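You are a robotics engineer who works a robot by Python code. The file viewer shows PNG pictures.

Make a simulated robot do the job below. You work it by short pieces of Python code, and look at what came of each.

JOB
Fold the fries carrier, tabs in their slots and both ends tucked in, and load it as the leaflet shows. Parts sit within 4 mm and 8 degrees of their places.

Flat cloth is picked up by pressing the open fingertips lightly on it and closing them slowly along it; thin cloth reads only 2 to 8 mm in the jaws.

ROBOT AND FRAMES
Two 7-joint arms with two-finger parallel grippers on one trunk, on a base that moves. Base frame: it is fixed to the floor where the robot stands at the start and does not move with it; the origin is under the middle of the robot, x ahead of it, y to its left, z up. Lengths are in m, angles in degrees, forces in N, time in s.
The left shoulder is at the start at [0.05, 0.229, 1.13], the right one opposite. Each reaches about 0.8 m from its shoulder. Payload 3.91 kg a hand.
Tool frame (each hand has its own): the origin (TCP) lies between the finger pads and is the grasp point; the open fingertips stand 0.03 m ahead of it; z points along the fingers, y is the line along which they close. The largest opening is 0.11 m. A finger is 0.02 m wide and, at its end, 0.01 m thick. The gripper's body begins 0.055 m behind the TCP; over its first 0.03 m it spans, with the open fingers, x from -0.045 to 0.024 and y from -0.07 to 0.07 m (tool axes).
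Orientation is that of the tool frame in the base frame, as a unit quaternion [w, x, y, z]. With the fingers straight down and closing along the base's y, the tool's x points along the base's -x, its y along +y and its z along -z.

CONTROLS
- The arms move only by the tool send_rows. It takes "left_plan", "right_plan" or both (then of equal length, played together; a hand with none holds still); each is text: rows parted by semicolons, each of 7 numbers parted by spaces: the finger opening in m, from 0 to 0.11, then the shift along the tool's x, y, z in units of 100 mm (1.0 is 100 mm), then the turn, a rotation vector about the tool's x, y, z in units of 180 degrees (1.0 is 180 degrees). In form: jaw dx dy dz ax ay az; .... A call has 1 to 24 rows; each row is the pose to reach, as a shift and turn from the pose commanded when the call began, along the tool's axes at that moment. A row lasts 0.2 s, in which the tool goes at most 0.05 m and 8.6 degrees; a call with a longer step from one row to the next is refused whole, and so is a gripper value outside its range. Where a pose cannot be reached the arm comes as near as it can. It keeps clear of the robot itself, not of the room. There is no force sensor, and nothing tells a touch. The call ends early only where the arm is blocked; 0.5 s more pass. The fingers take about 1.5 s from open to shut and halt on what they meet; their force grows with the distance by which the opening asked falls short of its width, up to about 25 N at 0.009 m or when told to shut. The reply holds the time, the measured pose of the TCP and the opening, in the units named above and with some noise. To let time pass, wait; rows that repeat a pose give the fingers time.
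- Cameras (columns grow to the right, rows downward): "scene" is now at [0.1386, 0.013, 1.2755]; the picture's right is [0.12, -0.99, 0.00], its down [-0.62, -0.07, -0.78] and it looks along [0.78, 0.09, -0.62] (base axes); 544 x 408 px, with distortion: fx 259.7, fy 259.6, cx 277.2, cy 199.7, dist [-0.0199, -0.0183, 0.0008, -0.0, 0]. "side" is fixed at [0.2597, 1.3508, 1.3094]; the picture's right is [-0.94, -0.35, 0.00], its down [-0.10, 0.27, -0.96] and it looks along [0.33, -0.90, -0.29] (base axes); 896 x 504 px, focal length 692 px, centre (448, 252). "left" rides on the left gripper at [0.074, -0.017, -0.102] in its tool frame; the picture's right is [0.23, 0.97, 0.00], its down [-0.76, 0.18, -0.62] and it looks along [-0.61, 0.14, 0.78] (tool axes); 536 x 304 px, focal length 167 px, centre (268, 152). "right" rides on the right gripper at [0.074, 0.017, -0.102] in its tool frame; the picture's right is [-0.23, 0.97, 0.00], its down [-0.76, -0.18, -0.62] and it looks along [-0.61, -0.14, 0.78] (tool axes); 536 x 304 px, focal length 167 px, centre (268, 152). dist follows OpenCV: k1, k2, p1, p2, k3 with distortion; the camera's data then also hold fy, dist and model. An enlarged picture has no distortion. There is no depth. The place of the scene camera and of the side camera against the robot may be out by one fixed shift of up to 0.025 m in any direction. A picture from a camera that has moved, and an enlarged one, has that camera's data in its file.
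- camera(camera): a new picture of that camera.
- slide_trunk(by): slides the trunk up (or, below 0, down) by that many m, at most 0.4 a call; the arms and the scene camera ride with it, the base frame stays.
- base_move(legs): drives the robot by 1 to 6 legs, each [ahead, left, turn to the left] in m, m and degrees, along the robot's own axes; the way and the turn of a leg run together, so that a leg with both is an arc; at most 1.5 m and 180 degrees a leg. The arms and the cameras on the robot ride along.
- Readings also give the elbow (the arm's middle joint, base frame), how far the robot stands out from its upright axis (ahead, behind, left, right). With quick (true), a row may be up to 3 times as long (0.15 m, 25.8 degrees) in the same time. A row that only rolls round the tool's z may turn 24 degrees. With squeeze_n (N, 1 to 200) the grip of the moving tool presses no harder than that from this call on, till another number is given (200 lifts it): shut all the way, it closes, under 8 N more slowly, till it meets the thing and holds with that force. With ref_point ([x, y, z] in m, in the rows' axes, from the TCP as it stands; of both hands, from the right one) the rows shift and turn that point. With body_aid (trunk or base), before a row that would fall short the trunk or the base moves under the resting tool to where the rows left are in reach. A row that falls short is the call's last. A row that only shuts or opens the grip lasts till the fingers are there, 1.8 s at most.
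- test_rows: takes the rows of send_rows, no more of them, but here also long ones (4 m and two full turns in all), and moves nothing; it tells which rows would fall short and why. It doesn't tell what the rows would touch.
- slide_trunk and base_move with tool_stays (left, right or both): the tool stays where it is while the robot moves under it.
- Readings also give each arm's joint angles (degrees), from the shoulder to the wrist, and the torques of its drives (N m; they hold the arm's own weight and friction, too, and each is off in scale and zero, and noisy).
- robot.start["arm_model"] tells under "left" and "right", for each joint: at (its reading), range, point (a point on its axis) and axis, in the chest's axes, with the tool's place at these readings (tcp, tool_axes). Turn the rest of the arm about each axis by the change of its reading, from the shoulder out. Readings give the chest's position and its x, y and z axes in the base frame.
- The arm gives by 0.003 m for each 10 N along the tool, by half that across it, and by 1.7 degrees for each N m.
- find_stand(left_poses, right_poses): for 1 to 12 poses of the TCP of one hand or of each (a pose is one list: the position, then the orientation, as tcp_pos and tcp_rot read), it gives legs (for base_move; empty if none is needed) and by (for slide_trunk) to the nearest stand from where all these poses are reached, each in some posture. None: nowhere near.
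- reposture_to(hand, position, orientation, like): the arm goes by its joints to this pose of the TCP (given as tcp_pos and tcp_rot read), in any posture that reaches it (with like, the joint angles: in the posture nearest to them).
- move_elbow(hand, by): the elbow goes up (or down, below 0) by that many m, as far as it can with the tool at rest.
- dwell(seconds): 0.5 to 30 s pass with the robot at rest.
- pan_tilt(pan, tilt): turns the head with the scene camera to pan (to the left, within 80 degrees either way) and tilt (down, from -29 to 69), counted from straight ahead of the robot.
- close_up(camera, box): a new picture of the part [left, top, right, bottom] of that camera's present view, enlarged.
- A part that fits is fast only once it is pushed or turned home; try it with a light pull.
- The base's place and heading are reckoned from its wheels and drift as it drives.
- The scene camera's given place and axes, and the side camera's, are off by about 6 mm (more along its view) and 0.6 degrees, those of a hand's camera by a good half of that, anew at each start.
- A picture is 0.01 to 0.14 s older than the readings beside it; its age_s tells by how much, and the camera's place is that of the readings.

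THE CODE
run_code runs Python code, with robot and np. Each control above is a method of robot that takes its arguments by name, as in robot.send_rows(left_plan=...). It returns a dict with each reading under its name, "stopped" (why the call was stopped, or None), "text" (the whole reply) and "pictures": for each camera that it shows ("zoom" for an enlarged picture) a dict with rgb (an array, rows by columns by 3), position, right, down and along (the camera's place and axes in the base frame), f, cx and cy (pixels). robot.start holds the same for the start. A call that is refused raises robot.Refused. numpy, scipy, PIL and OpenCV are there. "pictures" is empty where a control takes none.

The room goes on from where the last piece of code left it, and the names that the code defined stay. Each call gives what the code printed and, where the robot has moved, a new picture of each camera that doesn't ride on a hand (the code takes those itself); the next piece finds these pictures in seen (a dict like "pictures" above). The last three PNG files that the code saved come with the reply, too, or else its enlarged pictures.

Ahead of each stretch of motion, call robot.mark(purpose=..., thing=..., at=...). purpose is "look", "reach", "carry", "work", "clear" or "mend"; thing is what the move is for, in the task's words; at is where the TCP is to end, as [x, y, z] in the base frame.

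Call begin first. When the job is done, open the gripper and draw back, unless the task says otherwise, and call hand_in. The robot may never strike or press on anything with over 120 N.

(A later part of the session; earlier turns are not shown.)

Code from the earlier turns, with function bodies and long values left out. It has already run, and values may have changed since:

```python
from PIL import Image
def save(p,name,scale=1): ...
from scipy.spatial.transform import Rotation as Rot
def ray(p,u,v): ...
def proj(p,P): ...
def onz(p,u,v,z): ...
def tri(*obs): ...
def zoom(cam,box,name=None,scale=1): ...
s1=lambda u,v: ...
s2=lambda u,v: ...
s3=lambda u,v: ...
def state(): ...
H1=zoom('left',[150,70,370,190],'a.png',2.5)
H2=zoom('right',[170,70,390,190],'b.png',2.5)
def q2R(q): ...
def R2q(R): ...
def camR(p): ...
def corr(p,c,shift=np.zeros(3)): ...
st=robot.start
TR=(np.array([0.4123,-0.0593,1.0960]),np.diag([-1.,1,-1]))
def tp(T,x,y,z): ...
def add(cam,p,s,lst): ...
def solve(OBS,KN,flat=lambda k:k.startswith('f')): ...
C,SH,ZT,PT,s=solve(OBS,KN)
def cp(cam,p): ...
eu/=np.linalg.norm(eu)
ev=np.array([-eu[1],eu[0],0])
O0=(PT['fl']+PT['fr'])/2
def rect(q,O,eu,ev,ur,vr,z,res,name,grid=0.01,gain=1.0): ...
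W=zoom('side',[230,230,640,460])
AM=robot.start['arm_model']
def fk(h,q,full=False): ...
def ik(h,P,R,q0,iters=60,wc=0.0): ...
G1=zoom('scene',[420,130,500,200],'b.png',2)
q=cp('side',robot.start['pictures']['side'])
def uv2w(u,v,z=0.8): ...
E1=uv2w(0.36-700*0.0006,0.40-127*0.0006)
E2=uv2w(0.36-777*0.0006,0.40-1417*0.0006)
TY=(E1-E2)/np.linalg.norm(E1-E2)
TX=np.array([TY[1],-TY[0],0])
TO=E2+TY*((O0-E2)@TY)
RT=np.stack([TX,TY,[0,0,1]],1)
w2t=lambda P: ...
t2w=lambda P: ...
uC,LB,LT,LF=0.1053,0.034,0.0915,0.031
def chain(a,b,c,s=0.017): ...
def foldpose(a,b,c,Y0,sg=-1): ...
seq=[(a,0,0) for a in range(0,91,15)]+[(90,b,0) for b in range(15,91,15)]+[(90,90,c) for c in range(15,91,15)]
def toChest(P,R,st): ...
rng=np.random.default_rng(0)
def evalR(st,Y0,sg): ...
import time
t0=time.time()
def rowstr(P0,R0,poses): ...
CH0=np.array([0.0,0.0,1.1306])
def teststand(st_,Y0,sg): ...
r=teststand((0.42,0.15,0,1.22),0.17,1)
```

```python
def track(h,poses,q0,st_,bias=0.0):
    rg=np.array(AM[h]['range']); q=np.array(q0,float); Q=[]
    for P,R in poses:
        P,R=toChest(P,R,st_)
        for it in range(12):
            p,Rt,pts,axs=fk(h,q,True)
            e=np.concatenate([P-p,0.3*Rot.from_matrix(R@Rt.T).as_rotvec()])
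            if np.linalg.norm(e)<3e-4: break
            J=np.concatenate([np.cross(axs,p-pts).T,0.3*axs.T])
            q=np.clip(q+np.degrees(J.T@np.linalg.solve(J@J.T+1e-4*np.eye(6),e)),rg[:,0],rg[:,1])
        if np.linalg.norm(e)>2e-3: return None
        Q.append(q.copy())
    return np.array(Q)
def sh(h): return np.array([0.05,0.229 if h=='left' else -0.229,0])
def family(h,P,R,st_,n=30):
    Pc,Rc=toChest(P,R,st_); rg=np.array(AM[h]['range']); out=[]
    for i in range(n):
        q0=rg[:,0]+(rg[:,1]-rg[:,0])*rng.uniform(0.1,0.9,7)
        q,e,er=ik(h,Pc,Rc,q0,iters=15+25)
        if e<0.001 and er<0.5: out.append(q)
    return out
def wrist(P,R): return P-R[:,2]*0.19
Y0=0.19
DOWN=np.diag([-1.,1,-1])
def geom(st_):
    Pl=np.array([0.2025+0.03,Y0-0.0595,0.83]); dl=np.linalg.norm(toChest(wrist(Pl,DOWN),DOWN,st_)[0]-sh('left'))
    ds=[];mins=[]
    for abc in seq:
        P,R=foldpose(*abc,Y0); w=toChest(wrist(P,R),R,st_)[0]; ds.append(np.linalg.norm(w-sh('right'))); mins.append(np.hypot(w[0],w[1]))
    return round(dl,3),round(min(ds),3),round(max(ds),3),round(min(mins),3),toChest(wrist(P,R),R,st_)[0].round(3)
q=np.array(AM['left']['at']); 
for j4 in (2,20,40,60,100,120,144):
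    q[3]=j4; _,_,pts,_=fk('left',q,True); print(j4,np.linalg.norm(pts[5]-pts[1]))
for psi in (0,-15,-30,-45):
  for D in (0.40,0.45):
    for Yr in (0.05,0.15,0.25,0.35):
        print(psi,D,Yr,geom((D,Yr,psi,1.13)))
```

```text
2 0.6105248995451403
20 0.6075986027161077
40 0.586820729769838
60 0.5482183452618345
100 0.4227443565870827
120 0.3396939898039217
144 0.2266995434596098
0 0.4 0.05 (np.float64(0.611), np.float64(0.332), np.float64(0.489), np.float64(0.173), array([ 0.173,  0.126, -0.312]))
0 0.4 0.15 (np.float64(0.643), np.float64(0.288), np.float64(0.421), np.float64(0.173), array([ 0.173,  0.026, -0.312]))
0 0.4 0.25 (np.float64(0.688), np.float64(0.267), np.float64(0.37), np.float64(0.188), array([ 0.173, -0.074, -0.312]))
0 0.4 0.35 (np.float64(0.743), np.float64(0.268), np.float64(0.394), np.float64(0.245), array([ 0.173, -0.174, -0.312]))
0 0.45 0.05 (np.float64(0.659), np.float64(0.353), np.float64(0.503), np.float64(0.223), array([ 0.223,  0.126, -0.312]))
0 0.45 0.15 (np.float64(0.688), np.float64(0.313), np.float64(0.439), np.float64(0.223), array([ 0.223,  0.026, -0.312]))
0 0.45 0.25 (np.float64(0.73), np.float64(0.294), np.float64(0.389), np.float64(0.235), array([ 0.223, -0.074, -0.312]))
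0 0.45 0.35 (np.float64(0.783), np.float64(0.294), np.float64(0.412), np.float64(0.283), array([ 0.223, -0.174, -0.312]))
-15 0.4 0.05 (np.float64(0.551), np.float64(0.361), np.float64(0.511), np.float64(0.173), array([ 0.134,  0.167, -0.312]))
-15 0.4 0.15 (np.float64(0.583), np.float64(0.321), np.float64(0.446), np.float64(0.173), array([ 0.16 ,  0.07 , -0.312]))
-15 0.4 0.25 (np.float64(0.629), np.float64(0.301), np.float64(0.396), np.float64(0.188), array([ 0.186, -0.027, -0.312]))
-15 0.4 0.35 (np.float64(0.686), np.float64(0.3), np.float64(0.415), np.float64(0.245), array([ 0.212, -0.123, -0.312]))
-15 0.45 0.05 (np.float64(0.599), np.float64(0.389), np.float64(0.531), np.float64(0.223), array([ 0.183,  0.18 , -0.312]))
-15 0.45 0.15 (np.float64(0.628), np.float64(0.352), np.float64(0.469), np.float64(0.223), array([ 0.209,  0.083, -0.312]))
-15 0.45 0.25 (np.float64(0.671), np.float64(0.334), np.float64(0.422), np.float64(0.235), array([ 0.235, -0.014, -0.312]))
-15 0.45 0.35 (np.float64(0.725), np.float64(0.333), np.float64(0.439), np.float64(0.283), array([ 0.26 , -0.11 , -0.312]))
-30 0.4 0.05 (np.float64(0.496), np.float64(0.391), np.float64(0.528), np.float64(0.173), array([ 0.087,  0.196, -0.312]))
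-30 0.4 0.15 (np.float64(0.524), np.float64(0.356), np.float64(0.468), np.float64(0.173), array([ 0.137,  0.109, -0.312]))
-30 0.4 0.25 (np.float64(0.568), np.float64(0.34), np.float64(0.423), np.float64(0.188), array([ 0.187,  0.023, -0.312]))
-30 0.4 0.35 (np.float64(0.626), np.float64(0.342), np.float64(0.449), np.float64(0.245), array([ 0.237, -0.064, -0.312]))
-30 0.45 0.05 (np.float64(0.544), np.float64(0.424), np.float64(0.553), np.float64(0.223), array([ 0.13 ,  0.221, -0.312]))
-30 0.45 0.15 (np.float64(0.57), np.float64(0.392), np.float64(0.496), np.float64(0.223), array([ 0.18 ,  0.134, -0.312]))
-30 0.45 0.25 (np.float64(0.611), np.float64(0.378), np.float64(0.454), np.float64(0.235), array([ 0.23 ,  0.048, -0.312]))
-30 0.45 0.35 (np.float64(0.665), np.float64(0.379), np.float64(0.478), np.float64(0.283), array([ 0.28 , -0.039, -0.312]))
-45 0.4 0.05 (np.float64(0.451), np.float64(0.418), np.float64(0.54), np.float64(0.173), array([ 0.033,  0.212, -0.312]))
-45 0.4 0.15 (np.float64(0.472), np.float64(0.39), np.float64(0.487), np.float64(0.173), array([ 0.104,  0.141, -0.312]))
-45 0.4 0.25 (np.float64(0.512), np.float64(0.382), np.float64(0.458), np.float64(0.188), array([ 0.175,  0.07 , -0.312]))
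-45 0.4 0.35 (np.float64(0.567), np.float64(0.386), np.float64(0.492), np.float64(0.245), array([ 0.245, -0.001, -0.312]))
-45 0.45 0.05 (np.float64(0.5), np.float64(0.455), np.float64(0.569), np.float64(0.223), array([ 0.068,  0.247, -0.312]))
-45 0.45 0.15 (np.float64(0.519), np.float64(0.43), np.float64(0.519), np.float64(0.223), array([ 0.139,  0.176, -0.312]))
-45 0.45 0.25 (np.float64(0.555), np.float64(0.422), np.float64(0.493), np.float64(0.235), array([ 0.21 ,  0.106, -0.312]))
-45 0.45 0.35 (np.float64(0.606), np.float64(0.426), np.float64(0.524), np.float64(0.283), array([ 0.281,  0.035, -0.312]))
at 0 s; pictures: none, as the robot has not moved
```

```python
fine=[(a,0,0) for a in range(0,91,6)]+[(90,b,0) for b in range(6,91,6)]+[(90,90,c) for c in range(6,91,6)]
for st_ in [(0.41,0.33,-45,1.13),(0.41,0.33,-45,1.05),(0.42,0.36,-55,1.08)]:
  print(st_,geom(st_))
  for sg in (-1,1):
    poses=[foldpose(*abc,Y0,sg) for abc in fine]
    fam=family('right',*poses[0],st_,n=40)
    res=[]
    for q in fam:
        Q=track('right',poses,q,st_)
        if Q is None: continue
        rg=np.array(AM['right']['range']); m=min((Q-rg[:,0]).min(),(rg[:,1]-Q).min())
        res.append((m,np.abs(Q[:,5]).min(),Q[0].round(),Q[-1].round(),fk('right',Q[0],True)[2][3].round(2),fk('right',Q[-1],True)[2][3].round(2)))
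    res.sort(key=lambda r:-r[0]); print(' sg',sg,len(fam),len(res))
    for r in res[:5]: print('   ',round(r[0]),round(r[1]),*r[2:])
```

```text
(0.41, 0.33, -45, 1.13) (np.float64(0.563), np.float64(0.392), np.float64(0.49), np.float64(0.239), array([ 0.238,  0.021, -0.312]))
 sg -1 17 8
    35 0 [ 28.  25. -60.  81.  45.  13.  83.] [ 38.  12. -98.  95. -63. -48. -77.] [ 0.2  -0.35 -0.25] [ 0.24 -0.27 -0.24]
    29 1 [ 22.  21. -49.  81.   0.  10. 120.] [  56.    6. -118.   95.  -52.  -64.  -64.] [ 0.17 -0.33 -0.27] [ 0.3  -0.24 -0.18]
    21 4 [ 18.  17. -41.  81. 143. -12. -29.] [  -5.   -2.  -48.   95.  -42.   -4. -143.] [ 0.16 -0.31 -0.28] [ 0.04 -0.2  -0.31]
    8 3 [  7.  -7.  -7.  81.  85. -37.  -2.] [  -6.   -3.  -47.   95.  -23.   -3. -164.] [ 0.11 -0.19 -0.3 ] [ 0.03 -0.2  -0.31]
    8 3 [  7.  -8.  -6.  81.  84. -38.  -2.] [  -6.   -3.  -47.   95.  -22.   -3. -164.] [ 0.11 -0.18 -0.3 ] [ 0.03 -0.2  -0.31]
 sg 1 27 5
    6 1 [ 20.  19. -44.  81. 158. -10. 138.] [  60.    3. -123.   95.  131.   68.  -61.] [ 0.16 -0.32 -0.28] [ 0.31 -0.23 -0.16]
    3 4 [ 13.  12. -31.  81. 117. -17. 169.] [ -5.  -3. -47.  95. -36.  -4.  30.] [ 0.14 -0.28 -0.29] [ 0.03 -0.2  -0.31]
    2 1 [ 20.  19. -45.  81. 162. -10. 135.] [  60.    4. -123.   95.  130.   68.  -61.] [ 0.16 -0.32 -0.27] [ 0.31 -0.23 -0.17]
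    2 1 [ 20.  19. -45.  81. 162. -10. 135.] [  59.    4. -123.   95.  130.   68.  -61.] [ 0.16 -0.32 -0.27] [ 0.31 -0.23 -0.17]
    1 1 [ 20.  20. -46.  81. 163. -10. 134.] [  59.    4. -122.   95.  130.   67.  -61.] [ 0.17 -0.32 -0.27] [ 0.31 -0.23 -0.17]
(0.41, 0.33, -45, 1.05) (np.float64(0.553), np.float64(0.349), np.float64(0.441), np.float64(0.239), array([ 0.238,  0.021, -0.232]))
 sg -1 33 17
    26 4 [ 25.  25. -48.  95.  37.  -4.  89.] [  69.    5. -119.  108.  -39.  -71.  -69.] [ 0.18 -0.35 -0.25] [ 0.34 -0.24 -0.12]
    26 4 [ 25.  25. -47.  95.  41.  -4.  84.] [  67.    6. -117.  108.  -40.  -69.  -71.] [ 0.18 -0.35 -0.26] [ 0.33 -0.25 -0.13]
    26 7 [ 22.  23. -43.  95.  59.  -7.  63.] [  57.   10. -107.  108.  -44.  -62.  -80.] [ 0.17 -0.34 -0.26] [ 0.31 -0.27 -0.17]
    26 9 [ 19.  19. -38.  95.  68. -11.  49.] [  50.   12. -100.  108.  -45.  -56.  -86.] [ 0.16 -0.32 -0.28] [ 0.28 -0.28 -0.2 ]
    26 12 [ 12.   7. -22.  95.  71. -25.  33.] [ 35.  13. -86. 108. -47. -46. -99.] [ 0.13 -0.26 -0.3 ] [ 0.23 -0.28 -0.25]
 sg 1 24 3
    1 3 [ 28.  28. -52.  95. 163.   3. 145.] [  89.  -10. -137.  108.  154.   84.  -46.] [ 0.19 -0.36 -0.24] [ 0.35 -0.16 -0.02]
    1 3 [ 28.  28. -52.  95. 163.   3. 145.] [  89.  -10. -137.  108.  154.   84.  -47.] [ 0.19 -0.36 -0.24] [ 0.35 -0.16 -0.02]
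    0 4 [ 30.  29. -55.  95. 139.   4. 172.] [  94.  -16. -141.  108.  159.   87.  -40.] [ 0.2  -0.36 -0.24] [ 0.35 -0.13  0.  ]
(0.42, 0.36, -55, 1.08) (np.float64(0.544), np.float64(0.407), np.float64(0.512), np.float64(0.267), array([ 0.261,  0.053, -0.262]))
 sg -1 26 16
    30 1 [ 56.  20. -91.  74.  75.  20.  77.] [ 37.   7. -88.  96. -52. -33. -90.] [ 0.3  -0.31 -0.17] [ 0.24 -0.25 -0.25]
    28 1 [ 51.  19. -83.  74.  63.  16.  83.] [  53.    5. -104.   96.  -51.  -45.  -75.] [ 0.28 -0.31 -0.19] [ 0.29 -0.24 -0.19]
    25 1 [ 48.  19. -77.  74.  52.  13.  90.] [  61.    2. -114.   96.  -48.  -53.  -66.] [ 0.27 -0.31 -0.2 ] [ 0.32 -0.22 -0.16]
    25 16 [ 25.   4. -35.  74. 101. -23.   7.] [  16.    2.  -66.   96.  -36.  -16. -130.] [ 0.2  -0.24 -0.27] [ 0.14 -0.22 -0.3 ]
    20 1 [ 44.  18. -71.  74.  34.  10. 103.] [  71.   -3. -124.   96.  -43.  -61.  -57.] [ 0.26 -0.31 -0.21] [ 0.34 -0.2  -0.11]
 sg 1 20 1
    5 3 [ 35.  14. -56.  74. 148. -10. 158.] [  87.  -18. -142.   96.  149.   74.  -37.] [ 0.24 -0.29 -0.24] [ 0.34 -0.12 -0.03]
at 0 s; pictures: none, as the robot has not moved
```

```python
t0=time.time()
fine=[(a,0,0) for a in range(0,91,10)]+[(90,b,0) for b in range(10,91,10)]+[(90,90,c) for c in range(10,91,10)]
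def swivel_family(h,P,R,st_):
    # all postures along the self motion, from a few seeds
    out=[]; Pc,Rc=toChest(P,R,st_); rg=np.array(AM[h]['range'])
    for q0 in ([20,30,-50,90,-70,-40,120],[20,30,-50,90,100,40,120],[20,30,-50,90,70,-40,120],[20,30,-50,90,-100,40,120]):
        q,e,er=ik(h,Pc,Rc,q0,iters=40)
        if e>0.001 or er>0.5: continue
        for sgn in (1,-1):
            qq=q.copy(); prev=None
            for k in range(14):
                p,Rt,pts,axs=fk(h,qq,True); J=np.concatenate([np.cross(axs,p-pts).T,0.3*axs.T]); n=np.linalg.svd(J)[2][-1]
                n=n*(sgn*np.sign(n[0]+1e-9) if prev is None else np.sign(n@prev)); prev=n
                T=track(h,[(P,R)],np.clip(qq+n*14,rg[:,0],rg[:,1]),st_)
                if T is None or np.linalg.norm(T[0]-qq)<4: break
                qq=T[0]; out.append(qq.copy())
    return out
best=[]
for psi,D,Yr in [(-15,0.40,0.15),(-30,0.41,0.22),(-45,0.41,0.33),(-60,0.40,0.42),(-75,0.38,0.46),(-90,0.38,0.46)]:
  for hh in (0.98,1.06,1.13):
    st_=(D,Yr,psi,hh); bb=[]
    for sg in (-1,1):
        poses=[foldpose(*abc,Y0,sg) for abc in fine]
        for q in swivel_family('right',*poses[0],st_):
            if abs(q[5])<20 or q[6]<60: continue
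            Q=track('right',poses,q,st_)
            if Q is None: continue
            rg=np.array(AM['right']['range']); m=min((Q-rg[:,0]).min(),(rg[:,1]-Q).min())
            bb.append((min(m,np.abs(Q[:,5]).min()*0.6),round(m),round(np.abs(Q[:,5]).min()),sg,Q[0].round(),Q[-1].round(),fk('right',Q[0],True)[2][3].round(2),fk('right',Q[-1],True)[2][3].round(2)))
    bb.sort(key=lambda r:-r[0]); print(st_,[float(x) for x in geom(st_)[:4]])
    for r in bb[:2]: print('    ',*r[1:])
print(time.time()-t0)
```

```text
(0.4, 0.15, -15, 0.98) [0.574, 0.226, 0.358, 0.173]
     0 46 -1 [ -1.  35. -42. 138. -44. -46. 152.] [  73.   -9. -114.  116.  -20. -115.  -78.] [ 0.06 -0.39 -0.26] [ 0.34 -0.16 -0.1 ]
     0 36 -1 [-11.  23. -32. 138. -37. -36. 135.] [  67.   -6. -111.  116.  -27. -113.  -85.] [ 0.01 -0.34 -0.29] [ 0.33 -0.18 -0.13]
(0.4, 0.15, -15, 1.06) [0.574, 0.272, 0.4, 0.173]
     9 27 -1 [-15.  25. -33. 125. -63. -27. 163.] [  40.    2. -103.  106.  -52.  -94.  -93.] [-0.01 -0.35 -0.28] [ 0.25 -0.22 -0.24]
     9 24 -1 [-17.  22. -30. 125. -61. -24. 158.] [  39.    2. -102.  106.  -53.  -93.  -94.] [-0.02 -0.33 -0.28] [ 0.24 -0.22 -0.24]
(0.4, 0.15, -15, 1.13) [0.583, 0.321, 0.446, 0.173]
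(0.41, 0.22, -30, 0.98) [0.553, 0.271, 0.351, 0.188]
     9 31 -1 [ 11.  30. -41. 125. -20. -31. 138.] [  91.  -13. -124.  117.   -9. -103.  -59.] [ 0.12 -0.37 -0.27] [ 0.35 -0.14 -0.01]
     9 30 -1 [ 10.  29. -40. 125. -18. -30. 134.] [  90.  -12. -123.  117.  -10. -103.  -61.] [ 0.11 -0.37 -0.27] [ 0.35 -0.15 -0.01]
(0.41, 0.22, -30, 1.06) [0.553, 0.307, 0.394, 0.188]
     4 22 -1 [  9.  32. -47. 114. -51. -22. 168.] [  70.   -8. -126.  107.  -28.  -97.  -67.] [ 0.1  -0.38 -0.27] [ 0.33 -0.17 -0.11]
     2 23 -1 [ 10.  33. -49. 114. -52. -23. 170.] [  71.   -8. -126.  107.  -27.  -97.  -66.] [ 0.11 -0.38 -0.26] [ 0.33 -0.17 -0.11]
(0.41, 0.22, -30, 1.13) [0.562, 0.35, 0.441, 0.188]
(0.41, 0.33, -45, 0.98) [0.553, 0.323, 0.405, 0.239]
     20 19 -1 [ 19.  14. -28. 105.  50. -26.  65.] [  76.    7. -112.  117.  -29.  -72.  -76.] [ 0.16 -0.29 -0.28] [ 0.35 -0.25 -0.08]
     20 19 -1 [ 19.  15. -29. 105.  49. -25.  67.] [  77.    6. -113.  117.  -28.  -72.  -74.] [ 0.17 -0.3  -0.28] [ 0.35 -0.25 -0.08]
(0.41, 0.33, -45, 1.06) [0.553, 0.354, 0.446, 0.239]
(0.41, 0.33, -45, 1.13) [0.563, 0.392, 0.49, 0.239]
     21 3 -1 [ 42.  29. -82.  81.  78.  24.  64.] [  -4.   -2.  -49.   95.  -50.   -5. -135.] [ 0.24 -0.36 -0.21] [ 0.04 -0.21 -0.31]
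     22 2 -1 [ 41.  29. -81.  81.  77.  24.  64.] [  -4.   -1.  -50.   95.  -55.   -5. -129.] [ 0.24 -0.36 -0.21] [ 0.04 -0.21 -0.31]
(0.4, 0.42, -60, 0.98) [0.547, 0.381, 0.504, 0.299]
     34 4 -1 [  79.   20. -106.   76.   82.   22.   92.] [ 58.  12. -92. 108. -29. -36. -93.] [ 0.34 -0.32 -0.06] [ 0.31 -0.27 -0.16]
     34 2 -1 [  77.   20. -104.   76.   79.   21.   93.] [ 66.  11. -99. 108. -32. -40. -82.] [ 0.34 -0.32 -0.07] [ 0.33 -0.27 -0.13]
(0.4, 0.42, -60, 1.06) [0.547, 0.411, 0.538, 0.299]
     4 11 1 [ 42.  11. -54.  64. 140. -21. 168.] [ 27.   8. -70.  98. -25. -15.  52.] [ 0.26 -0.27 -0.22] [ 0.2  -0.25 -0.27]
     31 3 -1 [  74.   13. -116.   64.   79.   33.   97.] [  28.    8.  -70.   98.  -26.  -15. -126.] [ 0.34 -0.28 -0.09] [ 0.2  -0.25 -0.27]
(0.4, 0.42, -60, 1.13) [0.556, 0.446, 0.575, 0.299]
     25 2 -1 [ 40.   5. -55.  47. -24.  30. 146.] [  63.    2. -121.   86.  -61.  -48.  -47.] [ 0.26 -0.24 -0.23] [ 0.32 -0.22 -0.15]
     25 2 -1 [ 40.   5. -55.  47. -23.  30. 146.] [  63.    2. -121.   86.  -61.  -48.  -47.] [ 0.26 -0.24 -0.23] [ 0.32 -0.22 -0.15]
(0.38, 0.46, -75, 0.98) [0.511, 0.428, 0.575, 0.322]
     14 3 -1 [  87.   -9. -133.   47.   77.   41.  126.] [  51.    3.  -82.   97.   -7.  -16. -123.] [ 0.35 -0.17 -0.03] [ 0.29 -0.22 -0.2 ]
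     1 2 -1 [ 65.  -2. -78.  47. -12.  27. 163.] [ 110.  -22. -139.   97.  -40.  -59.  -15.] [ 0.33 -0.2  -0.13] [ 0.32 -0.1   0.08]
(0.38, 0.46, -75, 1.06) [0.511, 0.457, 0.605, 0.322]
     4 6 -1 [ 50. -19. -25.  24. -70.  48. 162.] [  33.    0.  -74.   87. -143.    6.   -6.] [ 0.29 -0.12 -0.17] [ 0.22 -0.21 -0.26]
     5 6 -1 [ 51. -18. -28.  24. -66.  47. 162.] [  33.    0.  -74.   87. -145.    6.   -3.] [ 0.29 -0.12 -0.17] [ 0.22 -0.21 -0.26]
(0.38, 0.46, -75, 1.13) [0.521, 0.49, 0.638, 0.322]
(0.38, 0.46, -90, 0.98) [0.476, 0.473, 0.63, 0.322]
(0.38, 0.46, -90, 1.06) [0.476, 0.5, 0.657, 0.322]
(0.38, 0.46, -90, 1.13) [0.487, 0.532, 0.688, 0.322]
19.184776067733765
at 0 s; pictures: none, as the robot has not moved
```

```python
STAND=(0.42,0.31,-43,0.99)
def leg_to(r,xy,head):
    x,y,h=r['robot x, y, heading']; d=Rot.from_euler('z',-h,degrees=True).apply([xy[0]-x,xy[1]-y,0])[:2]
    th=np.radians((head-h+180)%360-180)
    V=np.eye(2) if abs(th)<1e-4 else np.array([[np.sin(th),-(1-np.cos(th))],[1-np.cos(th),np.sin(th)]])/th
    a=np.linalg.solve(V,d); return [round(float(a[0]),4),round(float(a[1]),4),round(float(np.degrees(th)),2)]
HT=np.degrees(np.arctan2(TX[1],TX[0]))
tgt=t2w([-STAND[0],STAND[1],0]); leg=leg_to(robot.start,tgt,HT+STAND[2]); print(tgt,leg)
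robot.mark(purpose='reach',thing='fries carrier',at=[float(x) for x in t2w([0.131,0.133,0.83])])
r=robot.base_move(legs=[leg]); print(r['text'])
r=robot.slide_trunk(by=-0.14); print(r['text']); LAST=r
```

```text
[0.1691 0.6705 0.    ] [-0.1489, 0.7014, -52.54]
t: 6.8
left_tcp_pos: [0.4858, 0.5144, 1.0833]
left_tcp_rot: [0.0, 0.443, 0.896, 0.0]
left_opening: 0.1101
left_joint angles: [109.7, 49.8, -79.9, 127.8, 115.9, -101.4, 81.8]
left_joint torques: [11.64, -0.64, 6.03, -1.69, 0.25, -0.04, -0.03]
left_elbow: [0.6782, 0.7383, 1.2057]
right_tcp_pos: [0.3677, 0.2981, 1.0964]
right_tcp_rot: [0.0, 0.444, 0.896, 0.0]
right_opening: 0.1101
right_joint angles: [103.7, 23.9, -78.2, 98.3, -74.6, 105.0, -102.3]
right_joint torques: [13.22, 0.45, 5.7, -0.7, -0.09, -0.06, -0.09]
right_elbow: [0.0998, 0.1915, 1.204]
trunk travel left (down, up): [-0.35, 0.153]
robot x, y, heading: [0.1648, 0.6613, -52.7]
stands out: [0.457, 0.295, 0.516, 0.398]
chest position: [0.1645, 0.6611, 1.1299]
chest axes: [[0.6067, -0.795, -0.0001], [0.795, 0.6067, -0.0001], [0.0002, 0.0, 1.0]]
head pan, tilt: [6.8, 38.6]
cut short: leg 1
t: 9.0
left_tcp_pos: [0.4864, 0.5153, 0.945]
left_tcp_rot: [0.0, 0.444, 0.896, 0.0]
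left_opening: 0.1101
left_joint angles: [109.4, 49.8, -79.6, 127.9, 115.8, -101.5, 81.9]
left_joint torques: [11.44, -0.18, 5.97, -1.61, 0.09, 0.0, 0.03]
left_elbow: [0.6764, 0.7341, 1.0654]
right_tcp_pos: [0.368, 0.2973, 0.9562]
right_tcp_rot: [0.0, 0.443, 0.897, 0.0]
right_opening: 0.1101
right_joint angles: [103.6, 23.9, -78.2, 98.3, -74.7, 105.0, -102.3]
right_joint torques: [12.81, 0.96, 5.33, -0.36, -0.15, -0.17, -0.02]
right_elbow: [0.0978, 0.1916, 1.0598]
trunk travel left (down, up): [-0.21, 0.293]
robot x, y, heading: [0.1648, 0.6614, -52.7]
stands out: [0.457, 0.295, 0.516, 0.398]
chest position: [0.1647, 0.6617, 0.9908]
chest axes: [[0.6066, -0.795, 0.0], [0.795, 0.6066, 0.0], [0.0, 0.0, 1.0]]
head pan, tilt: [6.8, 38.6]
at 9 s; pictures: scene, side
```

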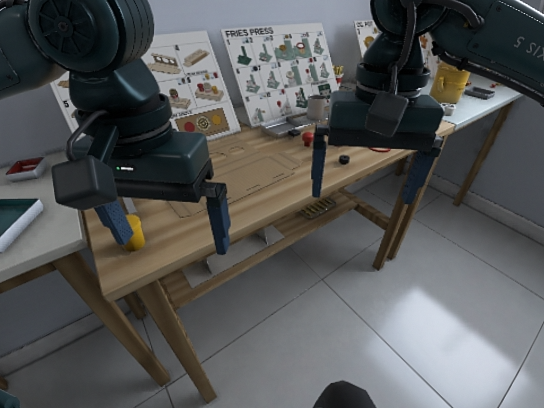

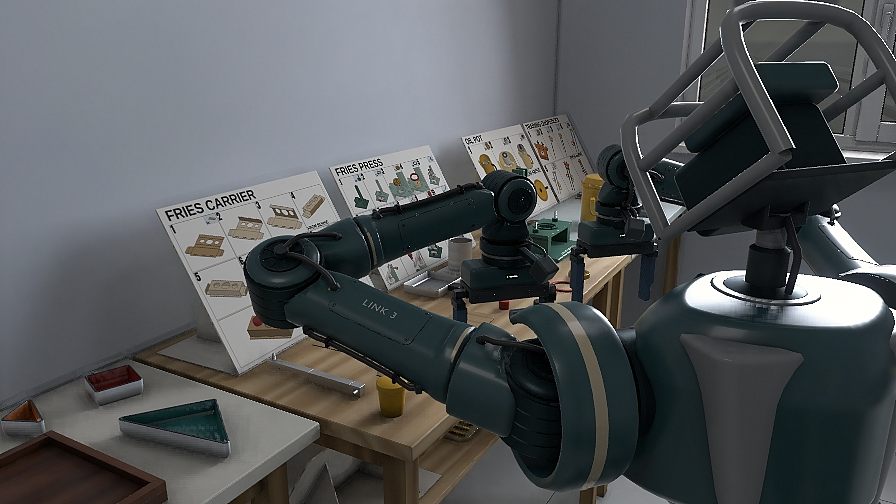

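```python
print({k:v for k,v in seen['scene'].items() if k!='rgb'}); print({k:v for k,v in seen['side'].items() if k!='rgb'})
A1=zoom('scene',[100,150,260,270],'a.png',2.5)
A2=zoom('scene',[260,110,450,230],'b.png',2.5)
L=robot.camera(camera='left')['pictures']['left']; R=robot.camera(camera='right')['pictures']['right']
Image.fromarray(np.concatenate([L['rgb'],R['rgb']],0)).resize((1072,1216),Image.LANCZOS).save('c.png')
```

```text
{'position': array([0.2593, 0.5589, 1.1365]), 'right': array([-0.7175, -0.6965,  0.    ]), 'down': array([-0.4345,  0.4475, -0.7816]), 'along': array([ 0.5444, -0.5608, -0.6237]), 'f': 259.7, 'cx': 277.2, 'cy': 199.7, 'fy': 259.6, 'dist': array([-0.0199, -0.0183,  0.0008, -0.    ,  0.    ]), 'model': 'radial', 'age_s': 0.033}
{'position': array([0.2597, 1.3508, 1.3094]), 'right': array([-0.9381, -0.3464,  0.    ]), 'down': array([-0.1006,  0.2723, -0.957 ]), 'along': array([ 0.3315, -0.8977, -0.2902]), 'f': 692.4, 'cx': 448.0, 'cy': 252.0, 'age_s': 0.118}
at 9 s; pictures: a.png, b.png, c.png
```

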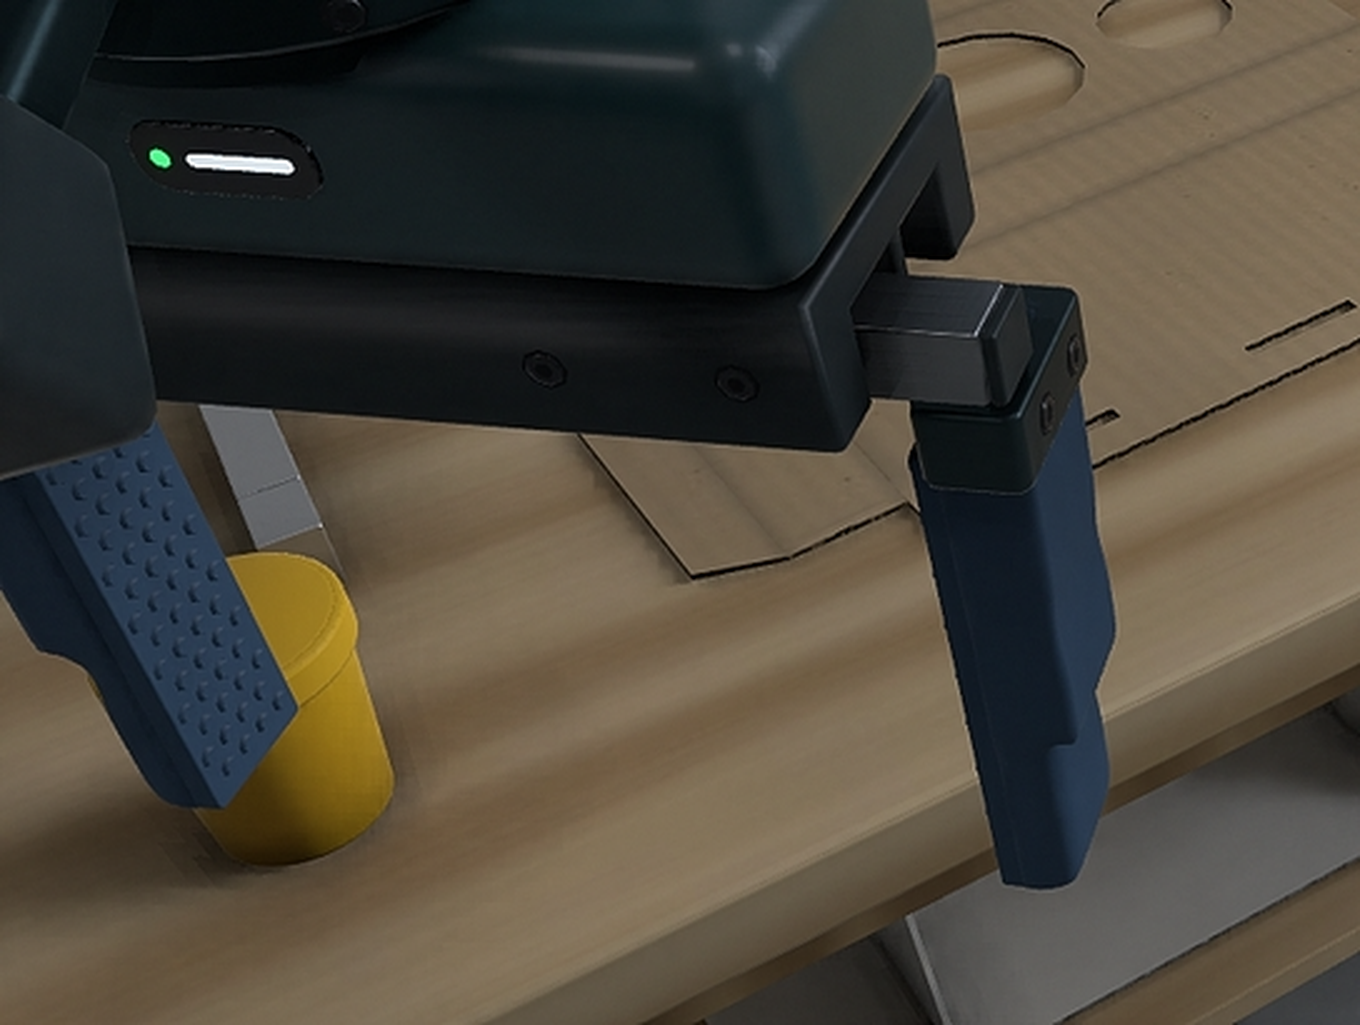

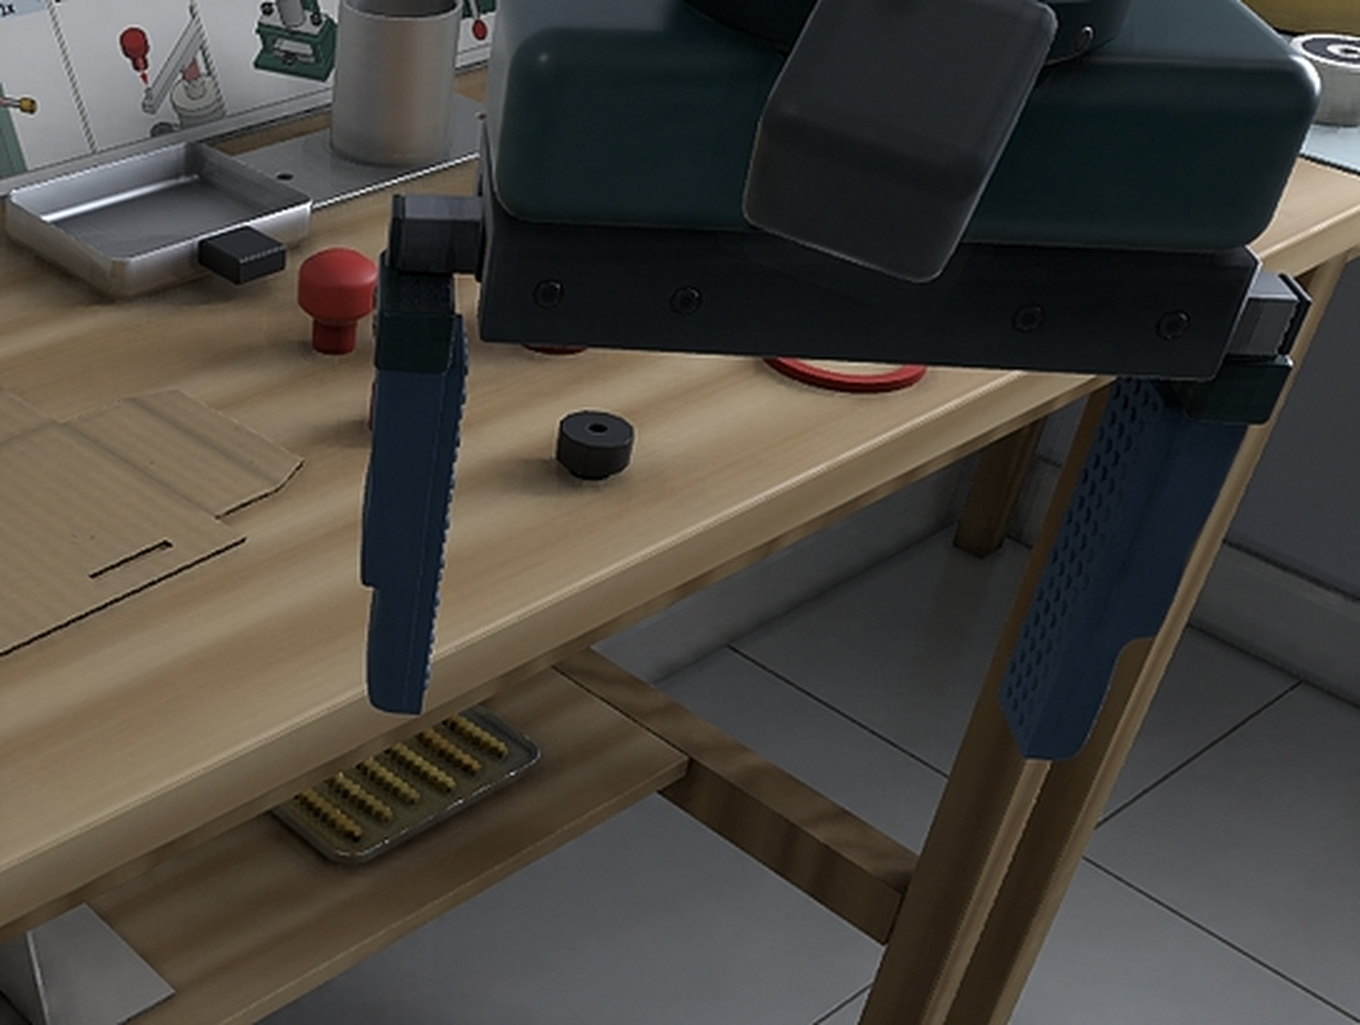

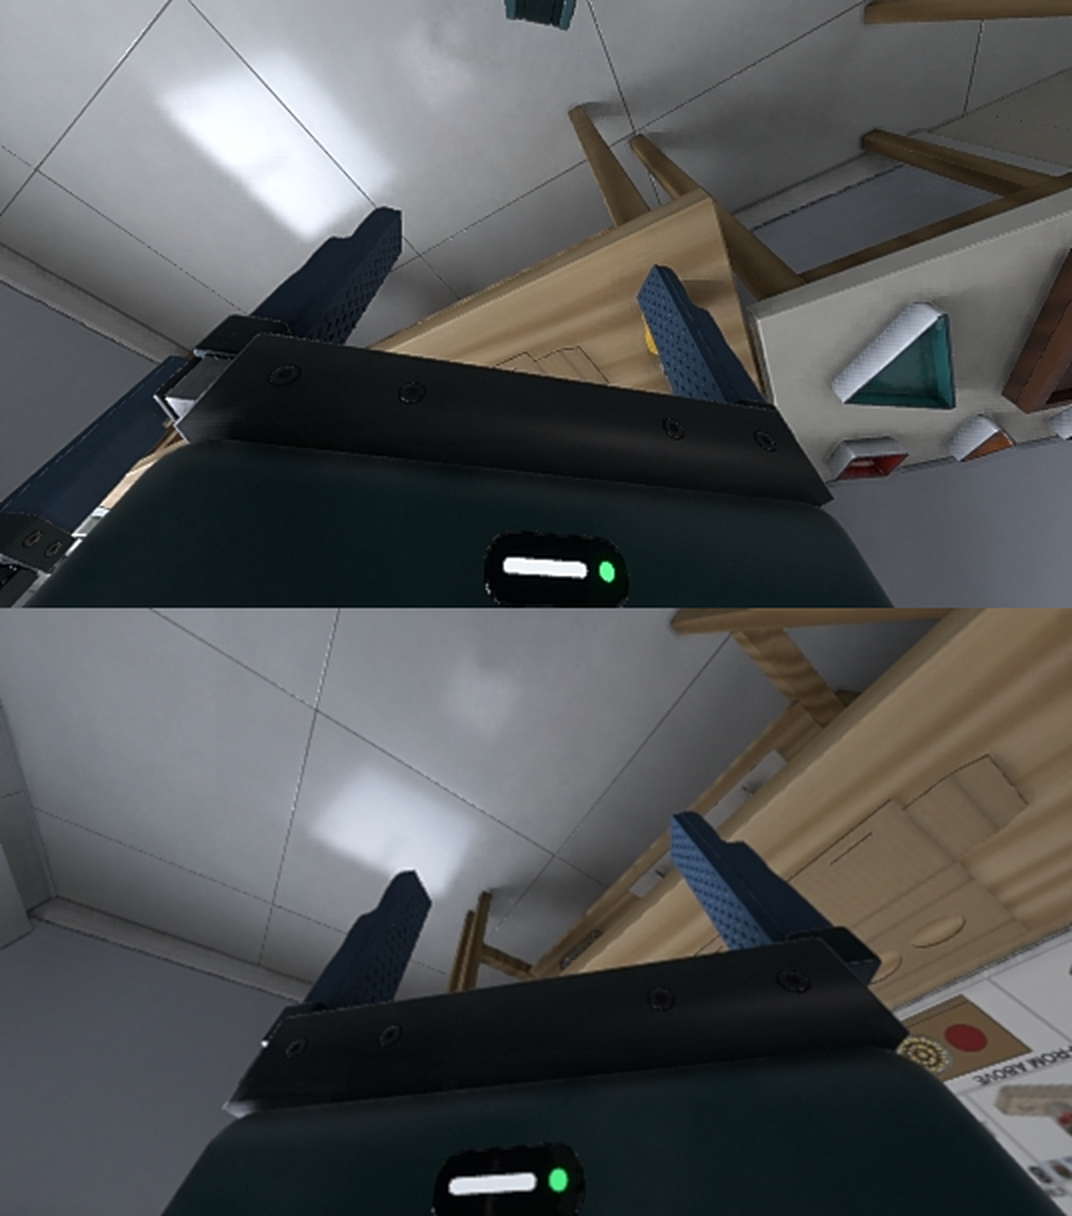

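```python
B1=zoom('right',[380,50,536,160],'a.png',2.5)
B2=zoom('left',[220,80,400,210],'b.png',2.5)
B3=zoom('side',[430,230,680,340],'c.png',1.5)
def Rz(d): return Rot.from_euler('z',d,degrees=True).as_matrix()
HEAD=-52.7
def cs(p): return corr(p,C['scene'],Rz(HEAD)@SH)
for key,u,v,p in [('flLn',692,575,A1),('flLen',789,556,A1),('flLrn',905,503,A1),('fr',246,538,A2),('flRn',303,459,A2),('flRf',178,389,A2),('flRrn',215,517,A2)]:
    X=onz(cs(p),u/2.5,v/2.5,ZT); print(key,X,(X-PT[key])*1000)
Tl=(np.array(LAST['left_tcp_pos']),Rz(HEAD)@DOWN); Tr=(np.array(LAST['right_tcp_pos']),Rz(HEAD)@DOWN)
print(proj(cs(A1),[tp(Tl,.01,.055,.03),tp(Tl,-.01,.055,.03),tp(Tl,.01,-.055,.03)])*2.5,'seen 221,808 297,708 1002,882')
print(proj(cs(A2),[tp(Tr,.01,.055,.03),tp(Tr,.01,-.055,.03),tp(Tr,-.01,-.055,.03)])*2.5,'seen 421,713 1026,758 999,706')
```

```text
flLn [0.6614 0.4357 0.8017] [ 8.3379 -9.1392  0.0077]
flLen [0.6511 0.4165 0.8017] [ 8.2565 -9.4095  0.0283]
flLrn [0.6479 0.3867 0.8017] [ 8.6284 -8.9518 -0.016 ]
fr [0.6071 0.1603 0.8017] [ 8.4576 -8.9733  0.0082]
flRn [0.6272 0.1055 0.8017] [ 9.3647 -9.432  -0.0265]
flRf [0.6962 0.0984 0.8017] [ 9.6455 -9.6125  0.0316]
flRrn [0.6237 0.1577 0.8017] [ 8.9746 -8.92   -0.0467]
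[[ 202.8895  875.7587]
 [ 286.1635  764.6039]
 [1004.6873  957.5962]] seen 221,808 297,708 1002,882
[[ 461.8563  756.464 ]
 [1076.7035  804.0814]
 [1046.4464  735.0768]] seen 421,713 1026,758 999,706
at 9 s; pictures: a.png, b.png, c.png
```

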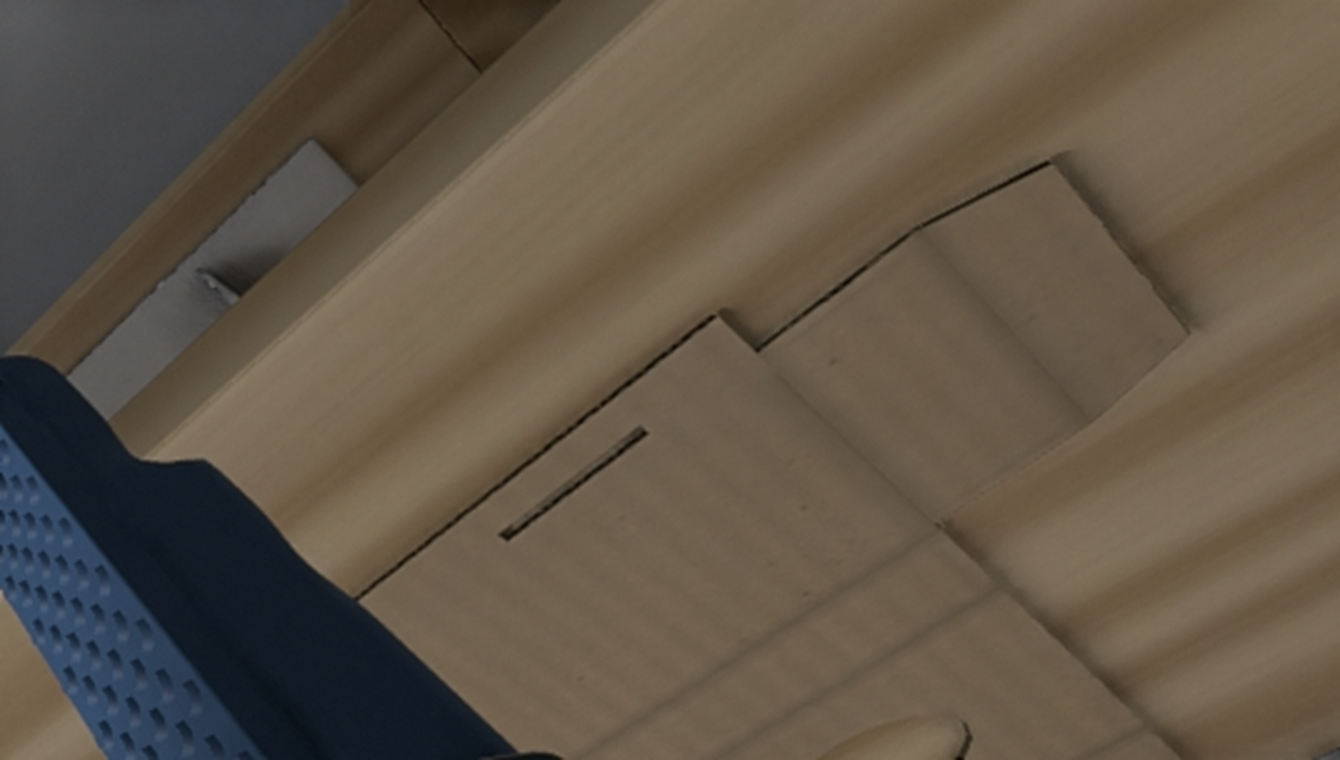

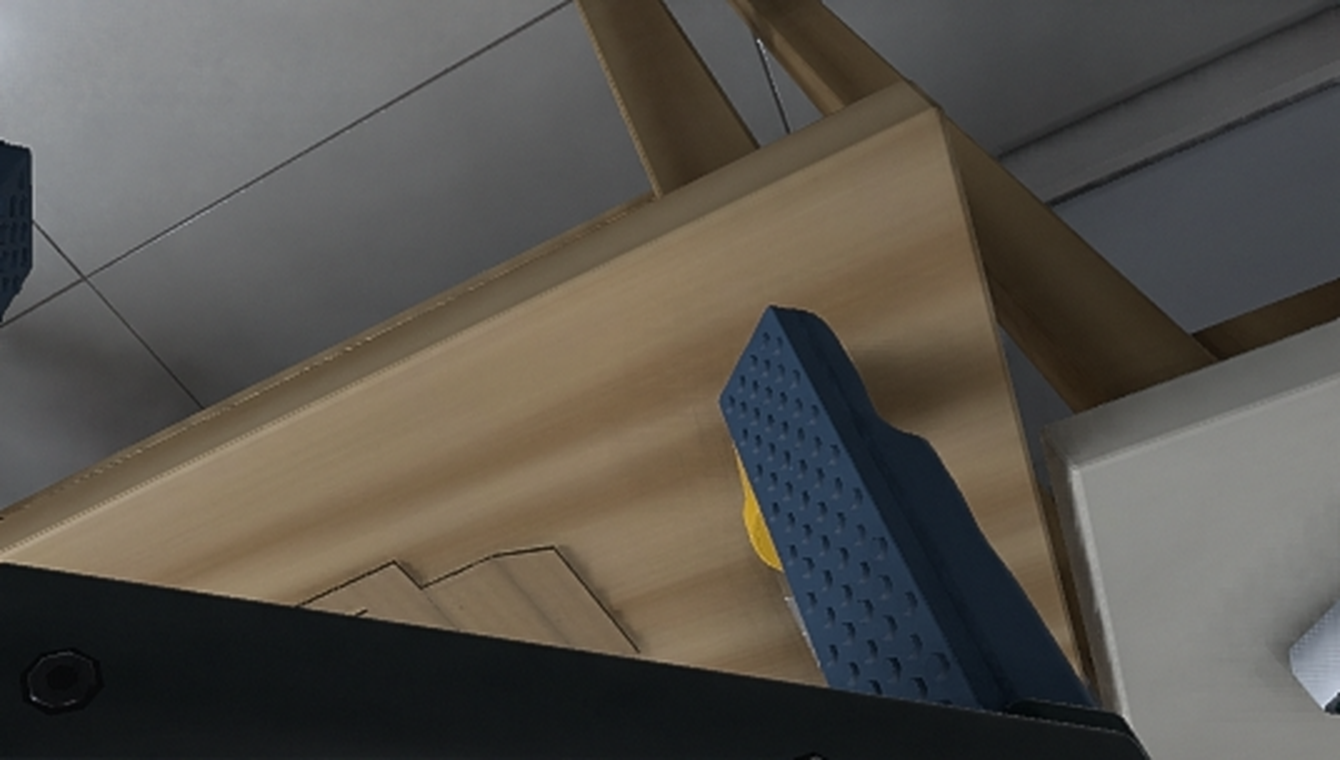

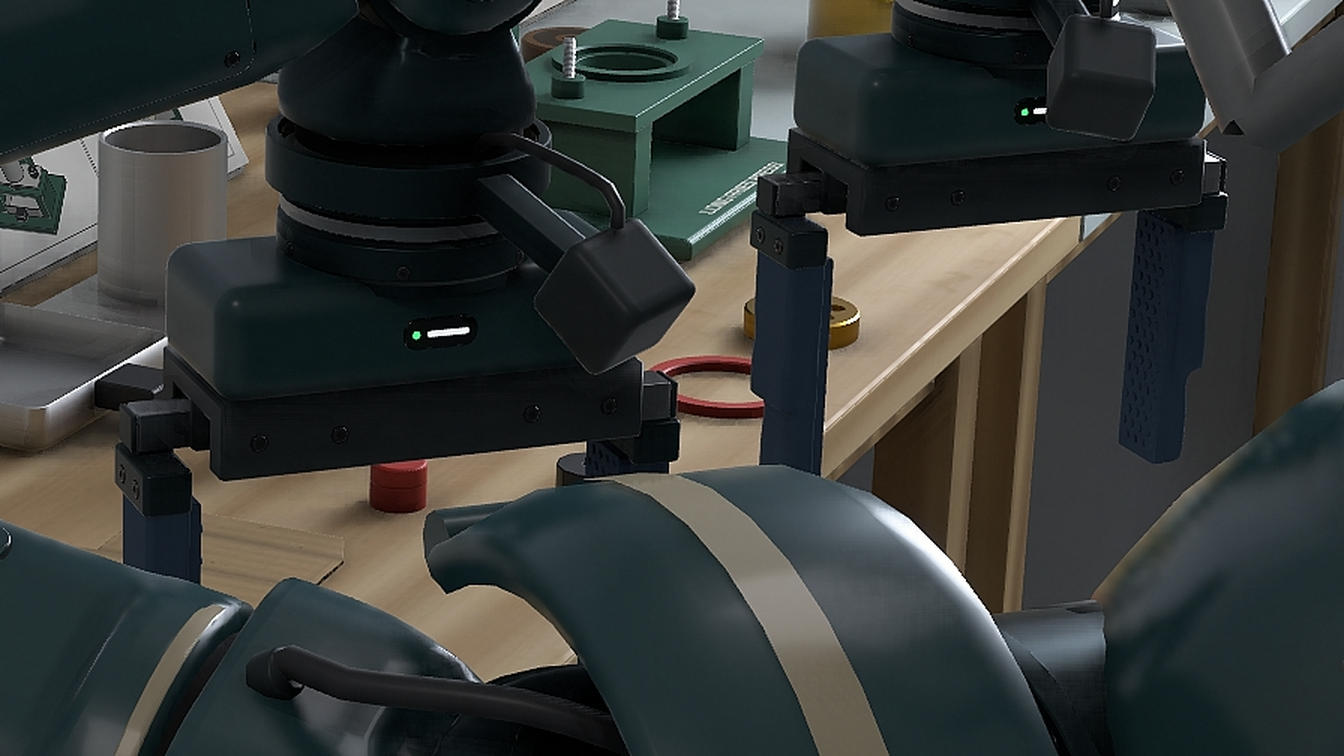

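```python
cs=lambda p:cp('scene',p)
for key,u,v,p in [('flLn',692,575,A1),('flLen',789,556,A1),('flLrn',905,503,A1),('fr',246,538,A2),('flRn',303,459,A2),('flRf',178,389,A2),('flRrn',215,517,A2)]:
    X=onz(cs(p),u/2.5,v/2.5,ZT); print(key,X,(X-PT[key])*1000)
print(proj(cs(A1),[tp(Tl,.01,.055,.03),tp(Tl,-.01,.055,.03),tp(Tl,.01,-.055,.03)])*2.5,'seen 221,808 297,708 1002,882')
print(proj(cs(A2),[tp(Tr,.01,.055,.03),tp(Tr,.01,-.055,.03),tp(Tr,-.01,-.055,.03)])*2.5,'seen 421,713 1026,758 999,706')
for key,u,v in [('fl',717,316),('flLrn',757,351),('flLn',1051,163),('flLf',1189,331),('flLrf',940,524)]:
    X=onz(cp('right',B1),u/2.5,v/2.5,ZT); print('R',key,(X-PT[key])*1000)
for key,u,v in [('fl',394,563),('flLrn',421,588),('flLn',554,548)]:
    X=onz(cp('left',B2),u/2.5,v/2.5,ZT); print('L',key,(X-PT[key])*1000)
print(proj(cp('side',B3),[tp(Tr,.01,-.055,.03),tp(Tr,-.01,-.055,.03)])*1.5,'seen 1152,463 1119,444')
for h,p,T in (('left',B2,Tl),('right',B1,Tr)): print(h,T[1].T@(p['position']-T[0]), T[1].T@camR(p))
for h,p,T in (('left',H1,(np.array(st['left_tcp_pos']),DOWN)),('right',H2,(np.array(st['right_tcp_pos']),DOWN))): print(h,T[1].T@(p['position']-T[0]), T[1].T@camR(p))
```

```text
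flLn [0.6487 0.4386 0.8017] [-4.3543 -6.2003  0.0077]
flLen [0.6385 0.4194 0.8017] [-4.4357 -6.4706  0.0283]
flLrn [0.6352 0.3897 0.8017] [-4.0639 -6.0128 -0.016 ]
fr [0.5944 0.1632 0.8017] [-4.2346 -6.0344  0.0082]
flRn [0.6145 0.1084 0.8017] [-3.3276 -6.4931 -0.0265]
flRf [0.6835 0.1013 0.8017] [-3.0467 -6.6735  0.0316]
flRrn [0.611  0.1606 0.8017] [-3.7177 -5.981  -0.0467]
[[188.8078 812.9136]
 [270.5077 707.9051]
 [966.2912 890.1166]] seen 221,808 297,708 1002,882
[[ 416.5381  719.8241]
 [1014.5281  765.1499]
 [ 987.7243  699.5149]] seen 421,713 1026,758 999,706
R fl [-1.8297 -2.6433  0.09  ]
R flLrn [-2.0709 -3.313  -0.016 ]
R flLn [-2.0116 -3.0695  0.0077]
R flLf [-1.7846 -4.0466 -0.0745]
R flLrf [-1.427  -3.7606 -0.0374]
L fl [-1.8154 -3.0156  0.09  ]
L flLrn [-1.9995 -3.2994 -0.016 ]
L flLn [-2.154  -3.0918  0.0077]
[[1162.9452  463.2259]
 [1126.4643  441.0651]] seen 1152,463 1119,444
left [ 0.0723 -0.0188 -0.1002] [[ 0.2283 -0.761  -0.6073]
 [ 0.9736  0.179   0.1417]
 [ 0.0008 -0.6236  0.7817]]
right [ 0.0745  0.0184 -0.1016] [[-0.2277 -0.7626 -0.6055]
 [ 0.9737 -0.1787 -0.1412]
 [-0.0005 -0.6218  0.7832]]
left [ 0.0732 -0.0187 -0.1022] [[ 0.2284 -0.7614 -0.6067]
 [ 0.9736  0.179   0.1418]
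 [ 0.0006 -0.623   0.7822]]
right [ 0.0737  0.0167 -0.1007] [[-0.2264 -0.7618 -0.607 ]
 [ 0.974  -0.1769 -0.1413]
 [ 0.0003 -0.6232  0.7821]]
at 9 s; pictures: none, as the robot has not moved
```

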